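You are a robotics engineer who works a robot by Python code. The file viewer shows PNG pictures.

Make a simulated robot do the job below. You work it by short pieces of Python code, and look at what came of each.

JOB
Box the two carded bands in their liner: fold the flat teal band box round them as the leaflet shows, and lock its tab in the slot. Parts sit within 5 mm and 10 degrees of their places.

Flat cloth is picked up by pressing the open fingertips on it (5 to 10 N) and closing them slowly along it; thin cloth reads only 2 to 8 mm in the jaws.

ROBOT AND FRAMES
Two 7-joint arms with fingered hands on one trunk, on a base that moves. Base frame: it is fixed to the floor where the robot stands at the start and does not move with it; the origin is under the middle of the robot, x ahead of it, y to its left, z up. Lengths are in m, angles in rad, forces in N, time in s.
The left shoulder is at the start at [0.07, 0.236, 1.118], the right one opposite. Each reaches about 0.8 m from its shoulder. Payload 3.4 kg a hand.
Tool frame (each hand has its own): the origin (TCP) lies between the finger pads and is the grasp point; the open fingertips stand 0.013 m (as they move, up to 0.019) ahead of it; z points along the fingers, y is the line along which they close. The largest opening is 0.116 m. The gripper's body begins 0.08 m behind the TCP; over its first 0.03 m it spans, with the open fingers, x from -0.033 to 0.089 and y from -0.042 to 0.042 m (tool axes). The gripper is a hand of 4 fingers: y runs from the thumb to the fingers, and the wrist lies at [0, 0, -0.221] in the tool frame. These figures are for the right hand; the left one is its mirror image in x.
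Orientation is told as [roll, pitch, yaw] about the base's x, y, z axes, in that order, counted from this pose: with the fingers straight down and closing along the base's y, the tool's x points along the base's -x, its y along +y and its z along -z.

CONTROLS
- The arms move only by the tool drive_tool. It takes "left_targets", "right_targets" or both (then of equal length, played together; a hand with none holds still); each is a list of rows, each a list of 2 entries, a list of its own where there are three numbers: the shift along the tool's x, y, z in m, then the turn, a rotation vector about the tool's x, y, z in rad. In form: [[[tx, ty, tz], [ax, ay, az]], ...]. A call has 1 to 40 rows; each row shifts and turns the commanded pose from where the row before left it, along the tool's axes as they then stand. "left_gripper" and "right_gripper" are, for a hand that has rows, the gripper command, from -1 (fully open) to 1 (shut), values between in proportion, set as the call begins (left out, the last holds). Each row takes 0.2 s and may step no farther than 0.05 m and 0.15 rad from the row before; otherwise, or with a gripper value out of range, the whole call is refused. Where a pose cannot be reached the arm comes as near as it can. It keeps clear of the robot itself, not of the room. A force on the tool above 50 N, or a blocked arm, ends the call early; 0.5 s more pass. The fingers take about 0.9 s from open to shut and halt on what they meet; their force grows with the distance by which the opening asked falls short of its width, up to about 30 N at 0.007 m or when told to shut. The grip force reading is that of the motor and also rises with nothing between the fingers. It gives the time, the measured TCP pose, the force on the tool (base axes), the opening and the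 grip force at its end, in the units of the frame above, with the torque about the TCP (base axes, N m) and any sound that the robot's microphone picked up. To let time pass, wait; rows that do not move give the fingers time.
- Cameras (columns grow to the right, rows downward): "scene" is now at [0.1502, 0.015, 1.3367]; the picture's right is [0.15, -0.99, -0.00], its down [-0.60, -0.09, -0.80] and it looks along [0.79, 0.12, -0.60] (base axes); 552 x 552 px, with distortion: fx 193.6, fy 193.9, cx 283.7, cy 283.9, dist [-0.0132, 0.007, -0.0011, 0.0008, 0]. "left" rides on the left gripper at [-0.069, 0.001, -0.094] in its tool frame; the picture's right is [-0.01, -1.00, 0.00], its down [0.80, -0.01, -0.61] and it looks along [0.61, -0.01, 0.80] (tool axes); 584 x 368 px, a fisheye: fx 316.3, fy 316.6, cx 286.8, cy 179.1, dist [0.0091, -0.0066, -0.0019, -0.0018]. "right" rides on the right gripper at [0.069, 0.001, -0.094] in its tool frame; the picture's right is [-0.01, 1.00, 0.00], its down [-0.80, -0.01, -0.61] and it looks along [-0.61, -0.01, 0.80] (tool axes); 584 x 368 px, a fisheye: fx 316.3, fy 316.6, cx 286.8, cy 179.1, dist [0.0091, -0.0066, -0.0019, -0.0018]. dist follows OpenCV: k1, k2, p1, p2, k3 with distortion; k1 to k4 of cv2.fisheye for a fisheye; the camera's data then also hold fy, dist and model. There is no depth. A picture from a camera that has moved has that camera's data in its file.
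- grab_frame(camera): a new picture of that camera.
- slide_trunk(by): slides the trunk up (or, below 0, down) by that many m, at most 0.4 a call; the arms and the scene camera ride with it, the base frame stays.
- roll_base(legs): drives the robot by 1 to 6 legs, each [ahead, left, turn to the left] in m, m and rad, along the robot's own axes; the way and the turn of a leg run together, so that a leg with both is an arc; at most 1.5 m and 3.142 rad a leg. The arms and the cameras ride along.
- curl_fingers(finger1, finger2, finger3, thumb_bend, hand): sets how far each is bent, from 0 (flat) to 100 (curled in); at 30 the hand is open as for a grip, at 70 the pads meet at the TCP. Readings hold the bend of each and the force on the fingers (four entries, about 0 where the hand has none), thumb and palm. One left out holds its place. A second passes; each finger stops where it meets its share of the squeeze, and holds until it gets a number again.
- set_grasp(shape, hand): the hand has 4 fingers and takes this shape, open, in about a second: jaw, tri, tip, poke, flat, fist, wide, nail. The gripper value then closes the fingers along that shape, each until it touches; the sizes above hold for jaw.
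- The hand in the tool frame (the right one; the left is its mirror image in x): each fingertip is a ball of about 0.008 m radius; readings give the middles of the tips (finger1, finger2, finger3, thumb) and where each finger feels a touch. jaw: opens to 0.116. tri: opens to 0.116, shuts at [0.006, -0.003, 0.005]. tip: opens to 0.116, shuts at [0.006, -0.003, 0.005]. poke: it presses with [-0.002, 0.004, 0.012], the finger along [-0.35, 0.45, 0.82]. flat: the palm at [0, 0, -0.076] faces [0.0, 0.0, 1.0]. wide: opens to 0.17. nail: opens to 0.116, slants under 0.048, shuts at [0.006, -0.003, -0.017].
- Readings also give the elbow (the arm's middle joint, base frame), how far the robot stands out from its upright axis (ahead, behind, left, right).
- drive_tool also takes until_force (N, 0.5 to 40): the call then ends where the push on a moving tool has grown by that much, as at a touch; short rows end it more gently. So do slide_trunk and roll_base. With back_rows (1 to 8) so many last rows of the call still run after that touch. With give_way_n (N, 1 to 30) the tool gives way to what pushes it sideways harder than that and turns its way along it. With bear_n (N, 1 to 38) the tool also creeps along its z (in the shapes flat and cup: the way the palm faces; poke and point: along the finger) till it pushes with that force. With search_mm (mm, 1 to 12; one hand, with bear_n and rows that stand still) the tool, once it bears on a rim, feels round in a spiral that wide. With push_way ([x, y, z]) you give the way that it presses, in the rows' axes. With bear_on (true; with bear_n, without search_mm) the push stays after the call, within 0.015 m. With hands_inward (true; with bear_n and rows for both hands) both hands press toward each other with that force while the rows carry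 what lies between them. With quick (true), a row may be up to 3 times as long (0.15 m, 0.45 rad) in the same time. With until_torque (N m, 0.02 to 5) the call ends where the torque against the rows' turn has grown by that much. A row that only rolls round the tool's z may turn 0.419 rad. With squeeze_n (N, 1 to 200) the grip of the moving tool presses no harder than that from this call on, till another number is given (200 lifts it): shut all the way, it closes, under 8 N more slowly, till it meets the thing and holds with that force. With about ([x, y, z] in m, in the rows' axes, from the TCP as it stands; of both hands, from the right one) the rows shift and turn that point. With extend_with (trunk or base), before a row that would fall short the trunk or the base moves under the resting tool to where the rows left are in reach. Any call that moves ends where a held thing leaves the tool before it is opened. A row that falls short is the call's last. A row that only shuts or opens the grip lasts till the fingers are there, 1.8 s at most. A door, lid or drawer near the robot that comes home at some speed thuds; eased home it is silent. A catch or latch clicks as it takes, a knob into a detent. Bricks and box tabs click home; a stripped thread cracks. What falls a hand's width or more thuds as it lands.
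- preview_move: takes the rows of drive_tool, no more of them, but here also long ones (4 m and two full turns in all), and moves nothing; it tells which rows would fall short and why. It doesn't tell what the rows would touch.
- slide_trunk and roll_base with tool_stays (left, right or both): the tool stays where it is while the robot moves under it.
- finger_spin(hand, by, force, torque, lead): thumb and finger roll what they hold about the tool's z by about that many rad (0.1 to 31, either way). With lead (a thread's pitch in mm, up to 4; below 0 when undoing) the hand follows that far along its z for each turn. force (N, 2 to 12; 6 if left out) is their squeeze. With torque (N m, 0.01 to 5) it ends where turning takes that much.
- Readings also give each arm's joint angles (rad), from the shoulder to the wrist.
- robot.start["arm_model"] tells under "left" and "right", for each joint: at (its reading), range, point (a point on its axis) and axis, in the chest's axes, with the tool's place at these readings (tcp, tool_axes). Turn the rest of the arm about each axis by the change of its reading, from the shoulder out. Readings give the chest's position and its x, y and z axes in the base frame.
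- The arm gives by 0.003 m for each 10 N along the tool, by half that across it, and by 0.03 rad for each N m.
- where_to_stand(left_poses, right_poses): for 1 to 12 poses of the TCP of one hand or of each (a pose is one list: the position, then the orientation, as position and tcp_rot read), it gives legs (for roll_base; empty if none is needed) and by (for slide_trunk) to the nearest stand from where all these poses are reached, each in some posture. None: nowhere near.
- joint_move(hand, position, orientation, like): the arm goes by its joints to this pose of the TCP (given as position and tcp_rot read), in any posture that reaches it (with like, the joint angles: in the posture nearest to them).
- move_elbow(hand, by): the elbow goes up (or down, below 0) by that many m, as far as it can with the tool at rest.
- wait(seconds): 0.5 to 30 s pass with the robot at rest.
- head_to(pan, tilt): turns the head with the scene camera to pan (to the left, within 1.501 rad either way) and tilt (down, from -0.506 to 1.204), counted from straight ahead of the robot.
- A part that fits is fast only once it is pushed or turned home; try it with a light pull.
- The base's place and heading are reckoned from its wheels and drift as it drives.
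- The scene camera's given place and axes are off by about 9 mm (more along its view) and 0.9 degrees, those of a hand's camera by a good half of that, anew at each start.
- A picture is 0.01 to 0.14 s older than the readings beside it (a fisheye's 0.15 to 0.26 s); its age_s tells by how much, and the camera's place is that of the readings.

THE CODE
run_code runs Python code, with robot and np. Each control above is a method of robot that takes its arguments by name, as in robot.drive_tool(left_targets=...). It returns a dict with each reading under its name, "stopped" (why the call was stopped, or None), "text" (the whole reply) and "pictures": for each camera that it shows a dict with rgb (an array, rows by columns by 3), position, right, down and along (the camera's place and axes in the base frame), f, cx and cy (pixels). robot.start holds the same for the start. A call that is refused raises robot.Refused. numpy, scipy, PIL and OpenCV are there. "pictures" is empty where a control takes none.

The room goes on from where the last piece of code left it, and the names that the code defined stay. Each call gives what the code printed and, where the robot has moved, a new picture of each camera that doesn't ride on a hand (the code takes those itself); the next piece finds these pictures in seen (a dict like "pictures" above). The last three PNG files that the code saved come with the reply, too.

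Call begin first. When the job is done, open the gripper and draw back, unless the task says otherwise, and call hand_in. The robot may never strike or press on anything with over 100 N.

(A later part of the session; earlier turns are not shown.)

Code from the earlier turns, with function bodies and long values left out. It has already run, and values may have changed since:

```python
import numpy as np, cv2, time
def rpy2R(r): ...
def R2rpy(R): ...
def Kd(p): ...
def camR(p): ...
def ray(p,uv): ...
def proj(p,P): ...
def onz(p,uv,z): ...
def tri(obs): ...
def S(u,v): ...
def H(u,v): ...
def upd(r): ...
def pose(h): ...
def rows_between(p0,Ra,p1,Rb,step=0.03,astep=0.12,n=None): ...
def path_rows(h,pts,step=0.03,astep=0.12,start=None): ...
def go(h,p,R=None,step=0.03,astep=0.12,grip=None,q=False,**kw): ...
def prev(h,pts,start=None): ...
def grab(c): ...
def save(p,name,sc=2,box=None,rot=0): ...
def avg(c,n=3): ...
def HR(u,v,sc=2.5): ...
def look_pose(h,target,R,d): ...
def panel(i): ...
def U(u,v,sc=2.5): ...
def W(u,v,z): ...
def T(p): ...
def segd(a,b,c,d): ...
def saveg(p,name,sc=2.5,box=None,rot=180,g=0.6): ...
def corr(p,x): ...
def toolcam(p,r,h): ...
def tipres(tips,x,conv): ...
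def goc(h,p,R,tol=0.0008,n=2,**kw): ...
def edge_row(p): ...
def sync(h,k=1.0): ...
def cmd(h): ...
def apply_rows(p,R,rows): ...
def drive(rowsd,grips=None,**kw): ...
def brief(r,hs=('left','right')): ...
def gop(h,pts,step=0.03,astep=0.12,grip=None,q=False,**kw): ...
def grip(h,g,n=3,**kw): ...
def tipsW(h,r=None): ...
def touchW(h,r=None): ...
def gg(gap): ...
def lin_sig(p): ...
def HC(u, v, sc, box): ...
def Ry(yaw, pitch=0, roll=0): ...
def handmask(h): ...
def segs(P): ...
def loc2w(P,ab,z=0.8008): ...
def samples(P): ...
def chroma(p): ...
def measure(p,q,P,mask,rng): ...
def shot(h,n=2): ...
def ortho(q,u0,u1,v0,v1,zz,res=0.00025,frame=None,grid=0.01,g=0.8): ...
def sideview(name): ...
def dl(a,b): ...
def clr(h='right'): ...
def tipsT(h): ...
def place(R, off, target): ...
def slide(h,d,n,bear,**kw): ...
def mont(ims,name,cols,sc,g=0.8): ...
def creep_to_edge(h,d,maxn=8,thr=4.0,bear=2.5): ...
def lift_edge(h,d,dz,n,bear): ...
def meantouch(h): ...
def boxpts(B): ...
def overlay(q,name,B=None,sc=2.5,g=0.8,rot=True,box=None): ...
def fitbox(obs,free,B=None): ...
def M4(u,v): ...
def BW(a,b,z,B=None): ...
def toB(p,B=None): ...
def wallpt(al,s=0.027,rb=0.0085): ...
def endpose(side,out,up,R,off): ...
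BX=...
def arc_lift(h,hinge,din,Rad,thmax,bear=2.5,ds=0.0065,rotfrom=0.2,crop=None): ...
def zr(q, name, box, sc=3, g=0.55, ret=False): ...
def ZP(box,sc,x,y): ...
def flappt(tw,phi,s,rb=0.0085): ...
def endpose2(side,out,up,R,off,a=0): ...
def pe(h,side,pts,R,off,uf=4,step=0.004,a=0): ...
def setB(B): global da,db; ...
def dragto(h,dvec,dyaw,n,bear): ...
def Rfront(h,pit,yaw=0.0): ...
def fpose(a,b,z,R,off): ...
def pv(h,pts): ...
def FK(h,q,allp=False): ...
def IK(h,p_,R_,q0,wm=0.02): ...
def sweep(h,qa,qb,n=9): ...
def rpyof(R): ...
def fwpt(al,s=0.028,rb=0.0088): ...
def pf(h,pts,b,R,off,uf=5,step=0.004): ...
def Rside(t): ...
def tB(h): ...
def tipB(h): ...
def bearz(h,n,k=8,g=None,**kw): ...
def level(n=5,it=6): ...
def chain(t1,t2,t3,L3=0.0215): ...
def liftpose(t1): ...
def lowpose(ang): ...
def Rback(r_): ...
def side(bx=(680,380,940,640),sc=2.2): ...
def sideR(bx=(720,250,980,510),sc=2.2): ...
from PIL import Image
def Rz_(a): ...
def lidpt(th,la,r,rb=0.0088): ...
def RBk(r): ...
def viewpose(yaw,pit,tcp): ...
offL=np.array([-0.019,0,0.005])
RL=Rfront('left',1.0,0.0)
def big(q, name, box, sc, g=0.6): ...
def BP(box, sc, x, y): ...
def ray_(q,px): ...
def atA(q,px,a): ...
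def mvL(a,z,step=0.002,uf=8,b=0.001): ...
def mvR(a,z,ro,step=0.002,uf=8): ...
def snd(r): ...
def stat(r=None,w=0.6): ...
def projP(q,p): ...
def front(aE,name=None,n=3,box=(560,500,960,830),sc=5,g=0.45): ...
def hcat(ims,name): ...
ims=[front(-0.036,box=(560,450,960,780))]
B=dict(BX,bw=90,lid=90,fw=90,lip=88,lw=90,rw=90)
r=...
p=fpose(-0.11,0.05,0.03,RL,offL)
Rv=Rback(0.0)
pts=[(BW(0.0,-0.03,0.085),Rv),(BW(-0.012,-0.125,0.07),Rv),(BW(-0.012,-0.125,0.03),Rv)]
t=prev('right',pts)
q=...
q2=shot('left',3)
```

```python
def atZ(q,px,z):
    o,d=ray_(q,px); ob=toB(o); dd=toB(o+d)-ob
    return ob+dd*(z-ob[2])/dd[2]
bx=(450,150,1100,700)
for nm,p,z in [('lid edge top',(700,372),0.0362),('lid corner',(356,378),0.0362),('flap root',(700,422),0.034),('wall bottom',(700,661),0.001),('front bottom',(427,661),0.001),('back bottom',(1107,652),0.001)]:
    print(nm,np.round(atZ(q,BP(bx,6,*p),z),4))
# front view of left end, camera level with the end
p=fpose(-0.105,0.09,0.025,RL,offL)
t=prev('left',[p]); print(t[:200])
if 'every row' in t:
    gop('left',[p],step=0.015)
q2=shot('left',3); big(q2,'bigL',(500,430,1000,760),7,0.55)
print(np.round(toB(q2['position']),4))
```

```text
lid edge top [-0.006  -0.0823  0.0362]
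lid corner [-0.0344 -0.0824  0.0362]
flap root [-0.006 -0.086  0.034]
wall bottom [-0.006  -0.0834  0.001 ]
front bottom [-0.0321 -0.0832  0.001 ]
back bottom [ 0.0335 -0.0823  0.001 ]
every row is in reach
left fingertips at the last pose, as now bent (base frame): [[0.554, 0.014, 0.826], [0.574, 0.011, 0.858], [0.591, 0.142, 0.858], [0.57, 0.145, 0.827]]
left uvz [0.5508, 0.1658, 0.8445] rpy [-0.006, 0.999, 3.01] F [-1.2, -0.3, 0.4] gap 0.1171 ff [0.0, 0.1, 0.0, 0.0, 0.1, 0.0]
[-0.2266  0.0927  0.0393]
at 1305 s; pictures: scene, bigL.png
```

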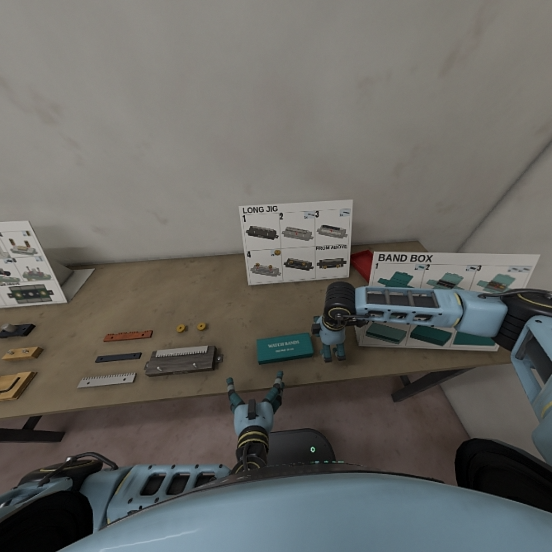

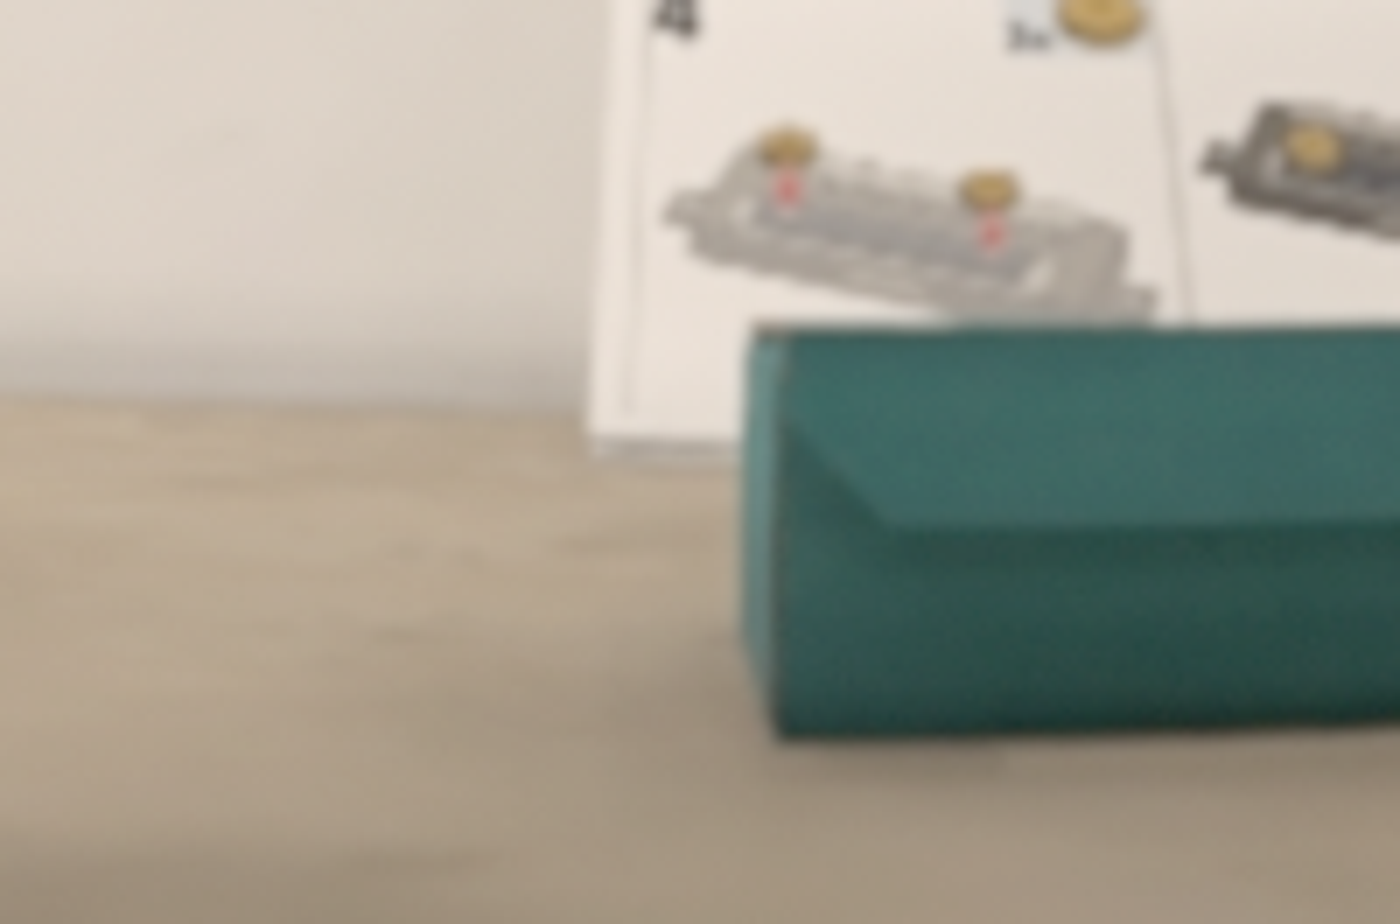

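```python
Rv=Rback(0.0)
offS=np.array([-0.019,0,-0.0139])
r=gop('right',[fpose(0.0005,-0.108,0.033,Rv,offS)],step=0.006,grip=gg(0.036),until_force=4)
print(np.round(tipB('right'),4))
zb=tipB('right')[1:3,2].mean(); dz=0.0325-zb; print(dz)
for b in (-0.098,-0.094,-0.090,-0.084,-0.076,-0.070):
    for k in range(3):
        r=gop('right',[fpose(0.0005,b,0.033+dz,Rv,offS)],step=0.002,until_force=4,q=True)
        if not (r['stopped'] and 'held thing' in str(r['stopped'])): break
    print(b,snd(r),r['stopped']); brief(r,('right',))
    if r['stopped']: break
r=robot.wait(seconds=15); upd(r); brief(r); print(snd(r))
print(np.round(tipB('right'),4))
q=shot('right',3); big(q,'bigR',(450,150,1100,700),5,0.55)
q2=shot('left',3); big(q2,'bigL',(450,430,1350,760),4,0.55)
```

```text
right uvz [0.6573, -0.0455, 0.8198] rpy [0.002, 0.005, 1.446] F [-1.4, 0.1, 0.6] gap 0.0359 ff [0.0, 0.0, 0.0, 0.1, 0.1, 0.0]
[[-0.0249 -0.1456  0.0362]
 [-0.0245 -0.1077  0.0363]
 [ 0.0249 -0.107   0.0361]
 [ 0.0252 -0.1454  0.0362]]
-0.0036542502738081406
-0.098 [] None
right uvz [0.6555, -0.0364, 0.8173] rpy [0.003, -0.004, 1.446] F [0.4, -0.1, 0.4] gap 0.0359 ff [0.0, 0.1, 0.0, 0.0, 0.0, 0.1]
-0.094 [] None
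right uvz [0.6574, -0.0326, 0.8162] rpy [0.002, -0.003, 1.446] F [0.4, 0.1, 0.3] gap 0.0359 ff [0.0, 0.0, 0.0, 0.0, 0.0, 0.1]
-0.09 [] None
right uvz [0.6573, -0.0278, 0.8185] rpy [0.002, -0.003, 1.446] F [-0.5, -0.3, 0.3] gap 0.0359 ff [0.0, 0.1, 0.1, 0.0, 0.0, 0.0]
-0.084 [] None
right uvz [0.6578, -0.0214, 0.8171] rpy [0.0, 0.0, 1.446] F [0.1, -0.4, -0.4] gap 0.0362 ff [0.0, 0.7, 0.2, 0.0, 0.0, 0.0]
-0.076 [] None
right uvz [0.6567, -0.0153, 0.8162] rpy [0.0, 0.0, 1.446] F [-0.5, -0.7, -0.6] gap 0.0361 ff [0.0, 0.5, 0.3, 0.1, 0.0, 0.0]
-0.07 [] None
right uvz [0.6573, -0.0069, 0.8157] rpy [0.0, 0.0, 1.446] F [0.0, -0.7, 0.8] gap 0.0364 ff [0.0, 0.5, 0.4, 0.0, 0.0, 0.1]
left uvz [0.5501, 0.168, 0.8458] rpy [-0.008, 1.0, 3.009] F [-0.11, -0.01, -0.03] gap 0.1171 ff [0.0, 0.0, 0.1, 0.0, 0.1, 0.0]
right uvz [0.6574, -0.0067, 0.8159] rpy [0.0, 0.0, 1.446] F [-0.07, -0.55, 0.09] gap 0.0365 ff [0.0, 0.5, 0.0, 0.0, 0.1, 0.0]
[]
[[-0.0235 -0.1069  0.0322]
 [-0.024  -0.0684  0.0316]
 [ 0.0263 -0.0684  0.0323]
 [ 0.0266 -0.1068  0.0323]]
at 1329 s; pictures: scene, bigR.png, bigL.png
```

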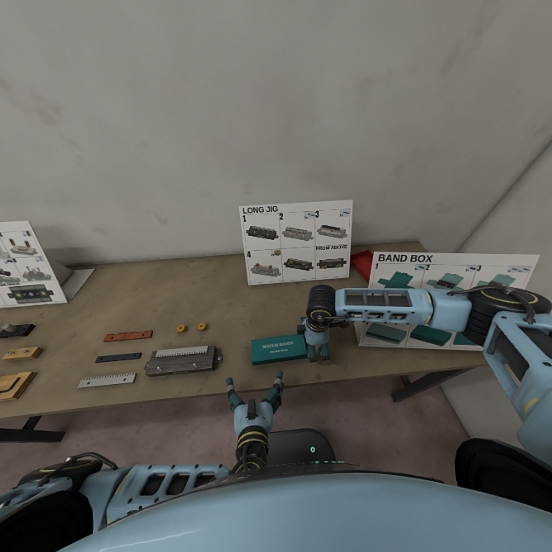

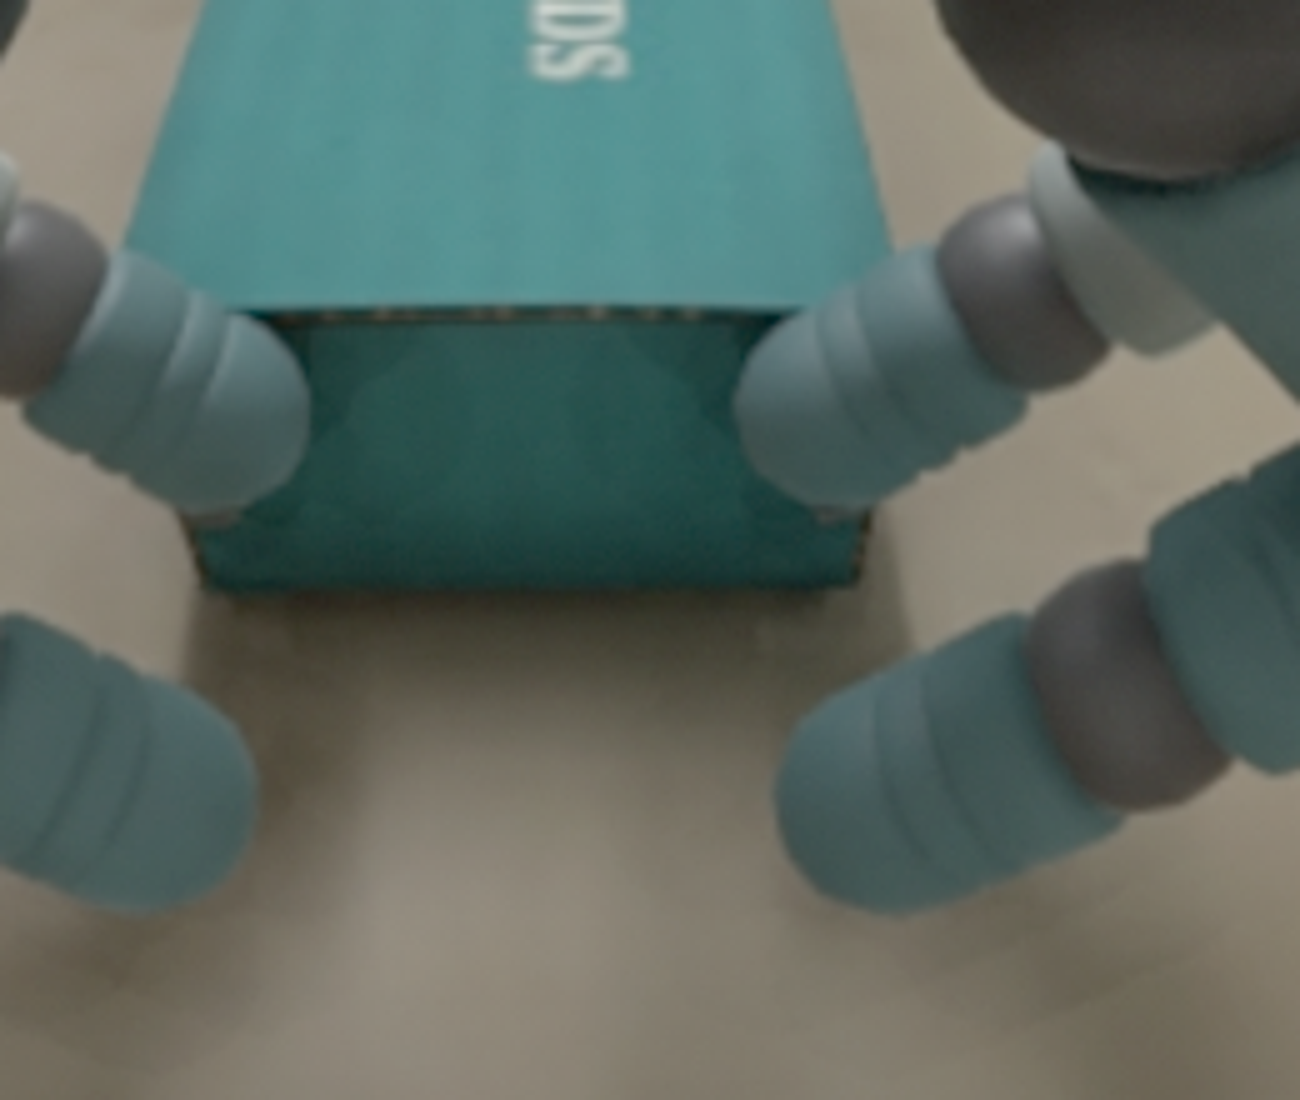

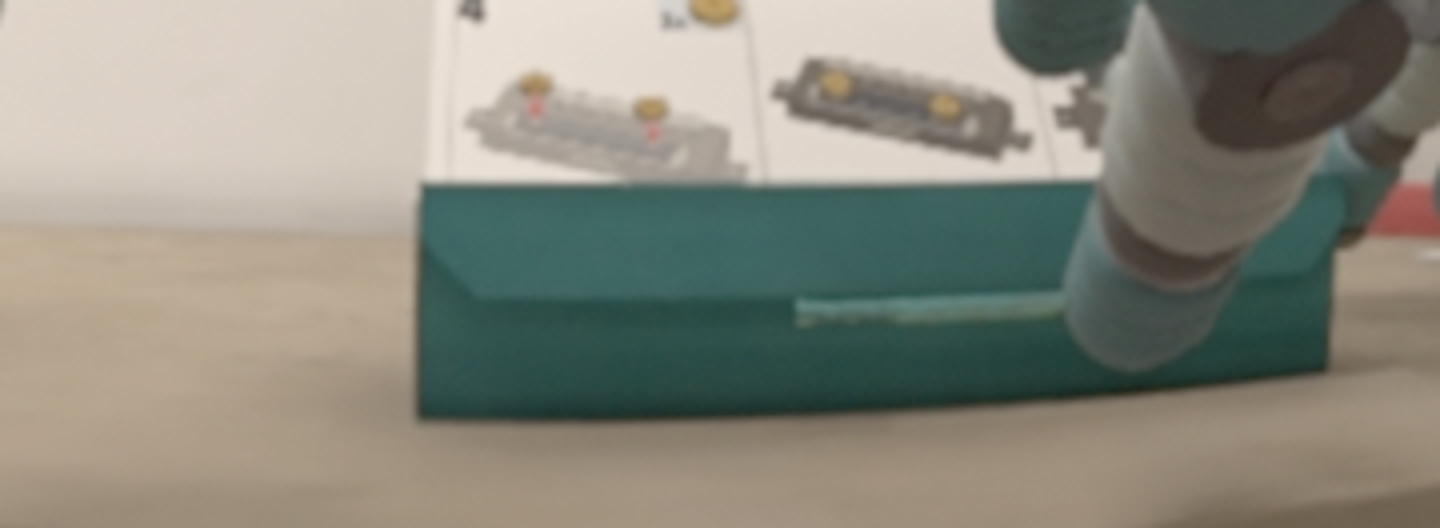

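```python
r=gop('right',[fpose(0.0005,-0.076,0.033+dz,Rv,offS)],step=0.002,q=True); print(snd(r),r['stopped'])
r=gop('right',[fpose(-0.008,-0.09,0.040,Rv,offS)],step=0.005,q=True); print(snd(r),r['stopped'])
r=gop('right',[fpose(-0.008,-0.09,0.040,Rv,offS)],step=0.005,q=True)
r=robot.set_grasp(shape='jaw',hand='right'); upd(r)
print(np.round(tipB('right'),4))
r=robot.wait(seconds=25); upd(r); brief(r); print(snd(r))
q=shot('right',3); big(q,'bigR',(450,120,1050,560),6,0.55)
p=fpose(-0.10,0.022,0.020,RL,offL)
t=prev('left',[p]); print(t[:60])
if 'every row' in t: gop('left',[p],step=0.015)
q2=shot('left',3); big(q2,'bigL',(350,430,1150,760),5,0.55)
```

```text
[] None
[] None
[[-0.0716 -0.128   0.0214]
 [-0.0711 -0.0911  0.0208]
 [ 0.0565 -0.0913  0.0211]
 [ 0.0578 -0.1285  0.0206]]
left uvz [0.5501, 0.168, 0.8458] rpy [-0.008, 1.0, 3.009] F [-0.02, 0.04, 0.03] gap 0.1171 ff [0.0, 0.0, 0.0, 0.0, 0.1, 0.1]
right uvz [0.649, -0.0289, 0.8266] rpy [0.0, 0.0, 1.446] F [-0.06, 0.07, -0.05] gap 0.1156 ff [0.0, 0.0, 0.1, 0.0, 0.0, 0.0]
[]
every row is in reach
left fingertips at the last pose, as n
left uvz [0.5577, 0.0999, 0.8398] rpy [-0.008, 1.004, 3.012] F [0.3, -0.2, 0.0] gap 0.1171 ff [0.0, 0.1, 0.0, 0.0, 0.0, 0.0]
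at 1360 s; pictures: scene, bigR.png, bigL.png
```

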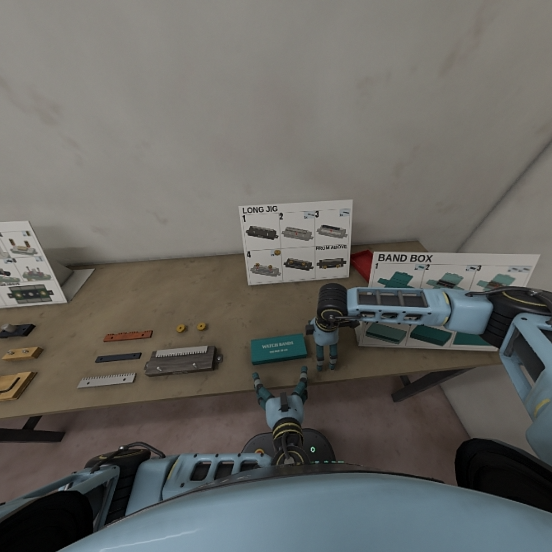

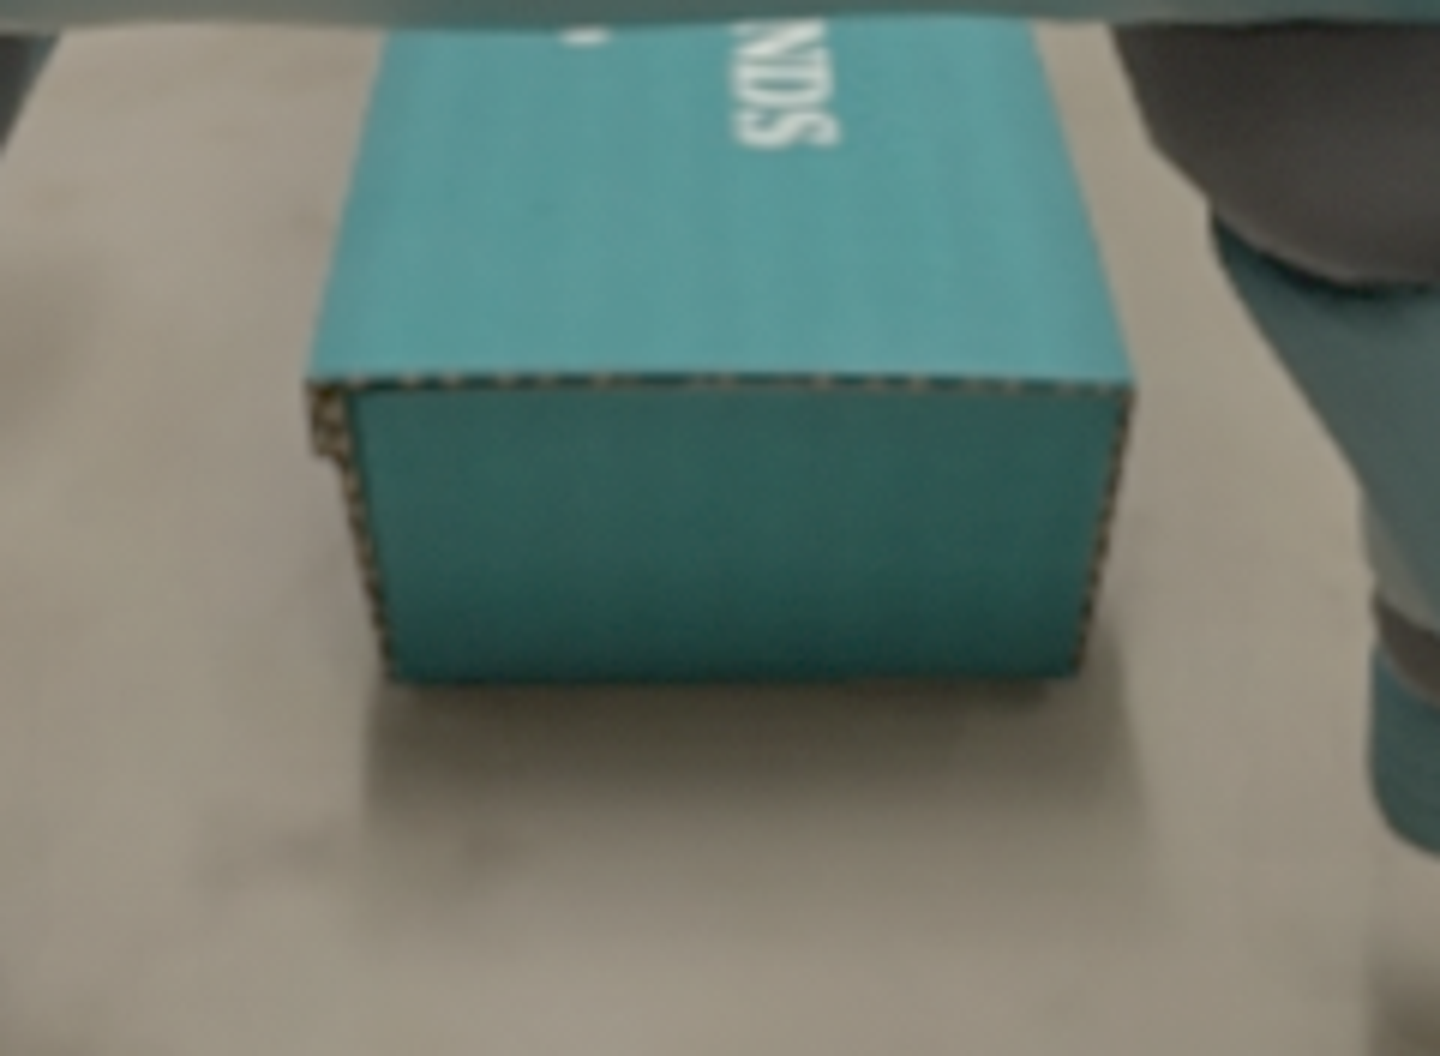

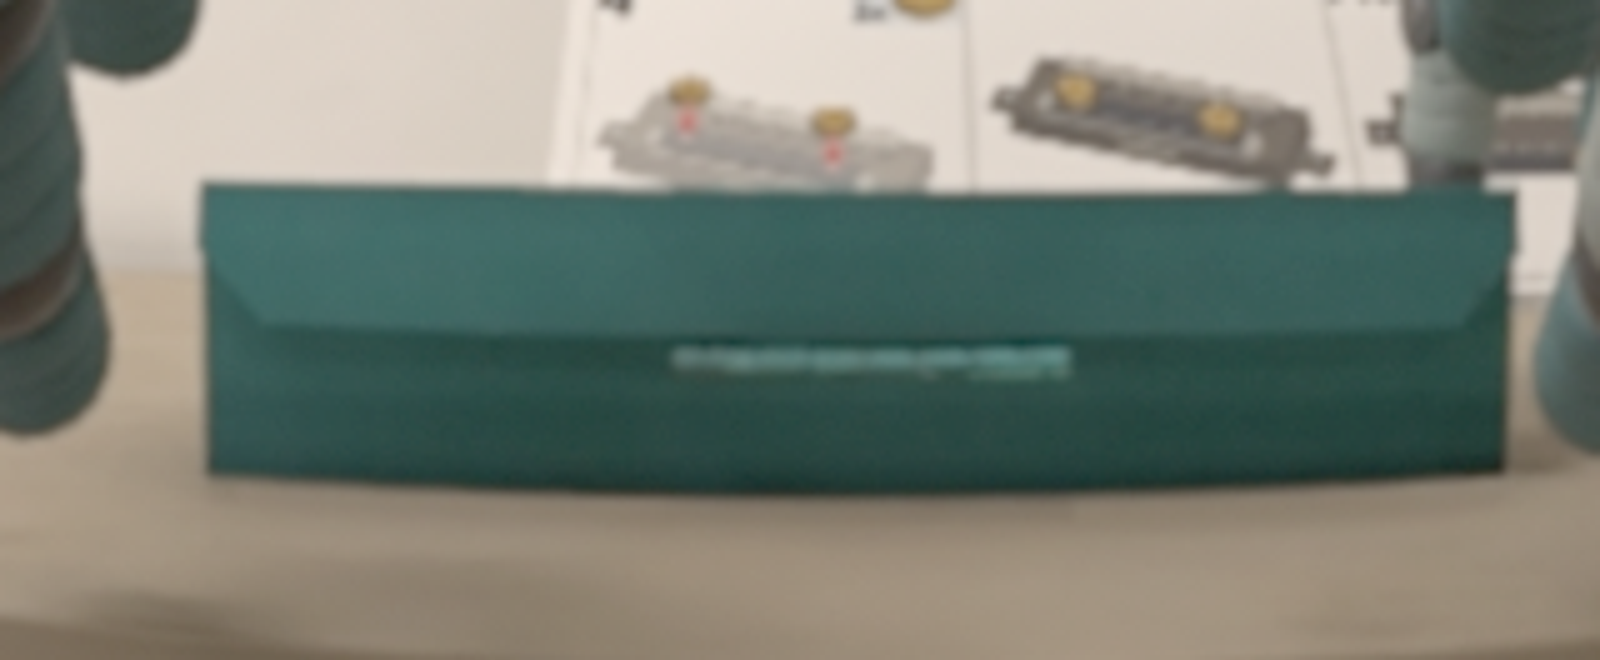

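```python
pts=[(BW(-0.015,-0.115,0.08),Rv),(BW(-0.04,-0.115,0.15),Rv)]
t=prev('right',pts); print(t[:100])
if 'every row' in t: gop('right',pts,step=0.02,until_force=6); clr('right')
r=robot.set_grasp(shape='jaw',hand='left'); upd(r)
pts=[fpose(-0.108,0.04,0.06,RL,offL),fpose(-0.108,0.06,0.11,RL,offL)]
t=prev('left',pts); print(t[:200])
if 'every row' in t: gop('left',pts,step=0.02,until_force=6)
r=robot.roll_base(legs=[[-0.12,0,0]]); upd(r); print(r['stopped'],snd(r)); brief(r)
s=robot.grab_frame(camera='scene')['pictures']['scene']
Image.fromarray(s['rgb']).resize((1104,1104),Image.BICUBIC).save('scene_end.png')
Image.fromarray(robot.start['pictures']['scene']['rgb']).resize((1104,1104),Image.BICUBIC).save('scene_start.png')
q2=shot('left',2); big(q2,'bigL',(0,300,1460,920),2,0.7)
```

```text
every row is in reach
right fingertips at the last pose, as now bent (base frame): [[0.535, -0.142, 
right uvz [0.6152, -0.0352, 0.9497] rpy [-0.001, 0.0, 1.446] F [-0.2, -0.8, 0.4] gap 0.1156 ff [0.0, 0.1, 0.0, 0.0, 0.0, 0.0]
elbow [ 0.53  -0.327  1.165] wrist [ 0.615 -0.035  1.171] to leaflet: forearm 0.227 hand 0.16 cam 0.154
left hand would fall short: row 2 (row 2: the arm would meet the robot's body; short by 0.043 m and 0.0 rad; the last pose is in reach with the trunk moved by 0.05 m; with extend_with the robot looks 
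None []
left uvz [0.439, 0.1, 0.8389] rpy [-0.006, 1.0, 3.013] F [-0.3, 0.1, 0.3] gap 0.1151 ff [0.1, 0.0, 0.0, 0.0, 0.0, 0.1]
right uvz [0.4969, -0.0347, 0.9497] rpy [0.0, 0.0, 1.448] F [0.3, -0.4, 0.5] gap 0.1156 ff [0.0, 0.0, 0.1, 0.1, 0.0, 0.0]
at 1368 s; pictures: scene, scene_end.png, scene_start.png, bigL.png
```

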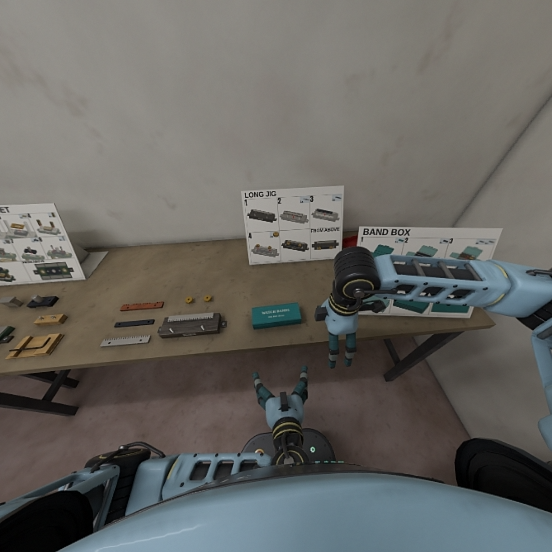

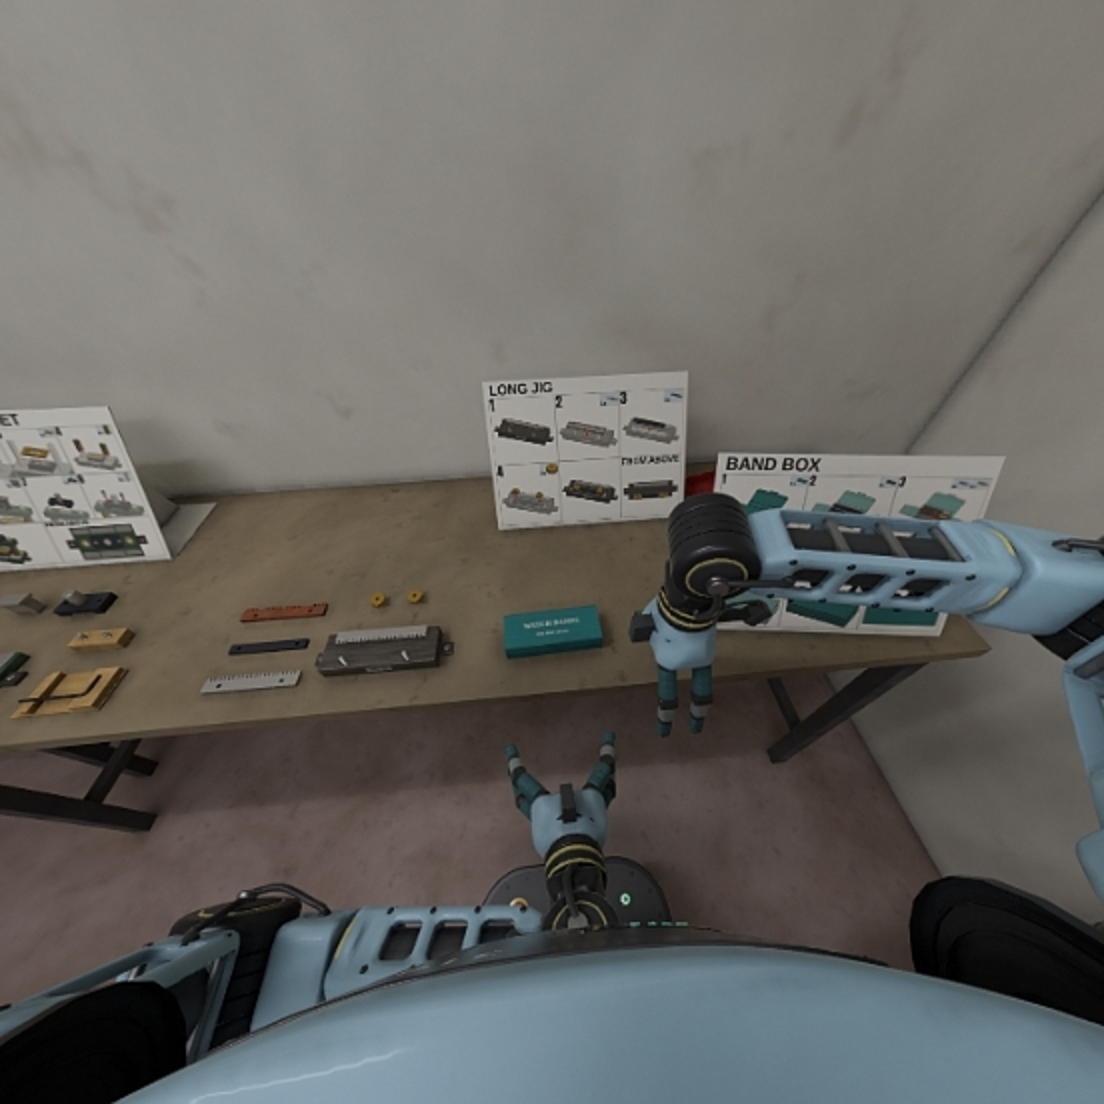

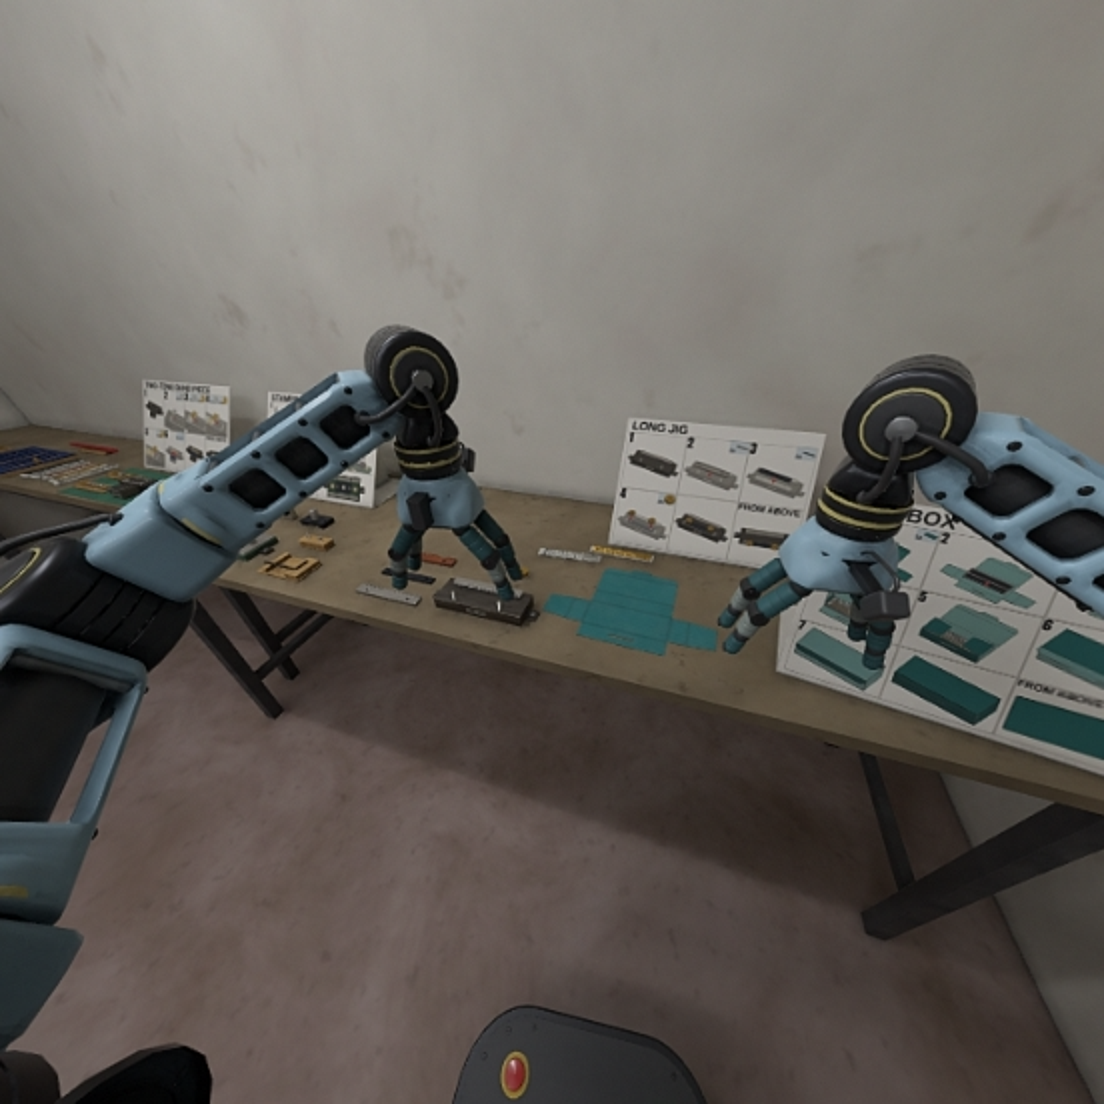

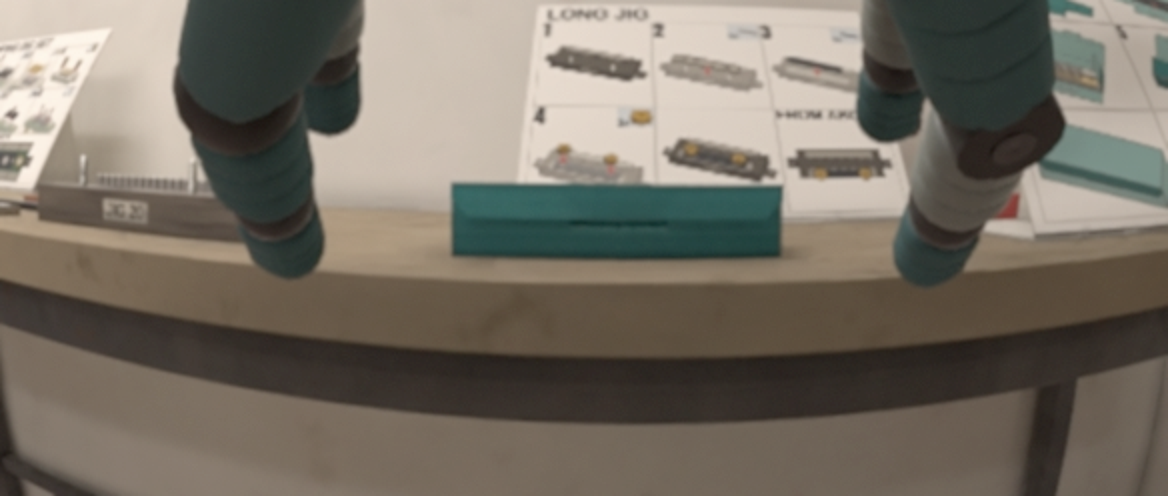

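Request:
hand_in()

```text
Handed in.
```

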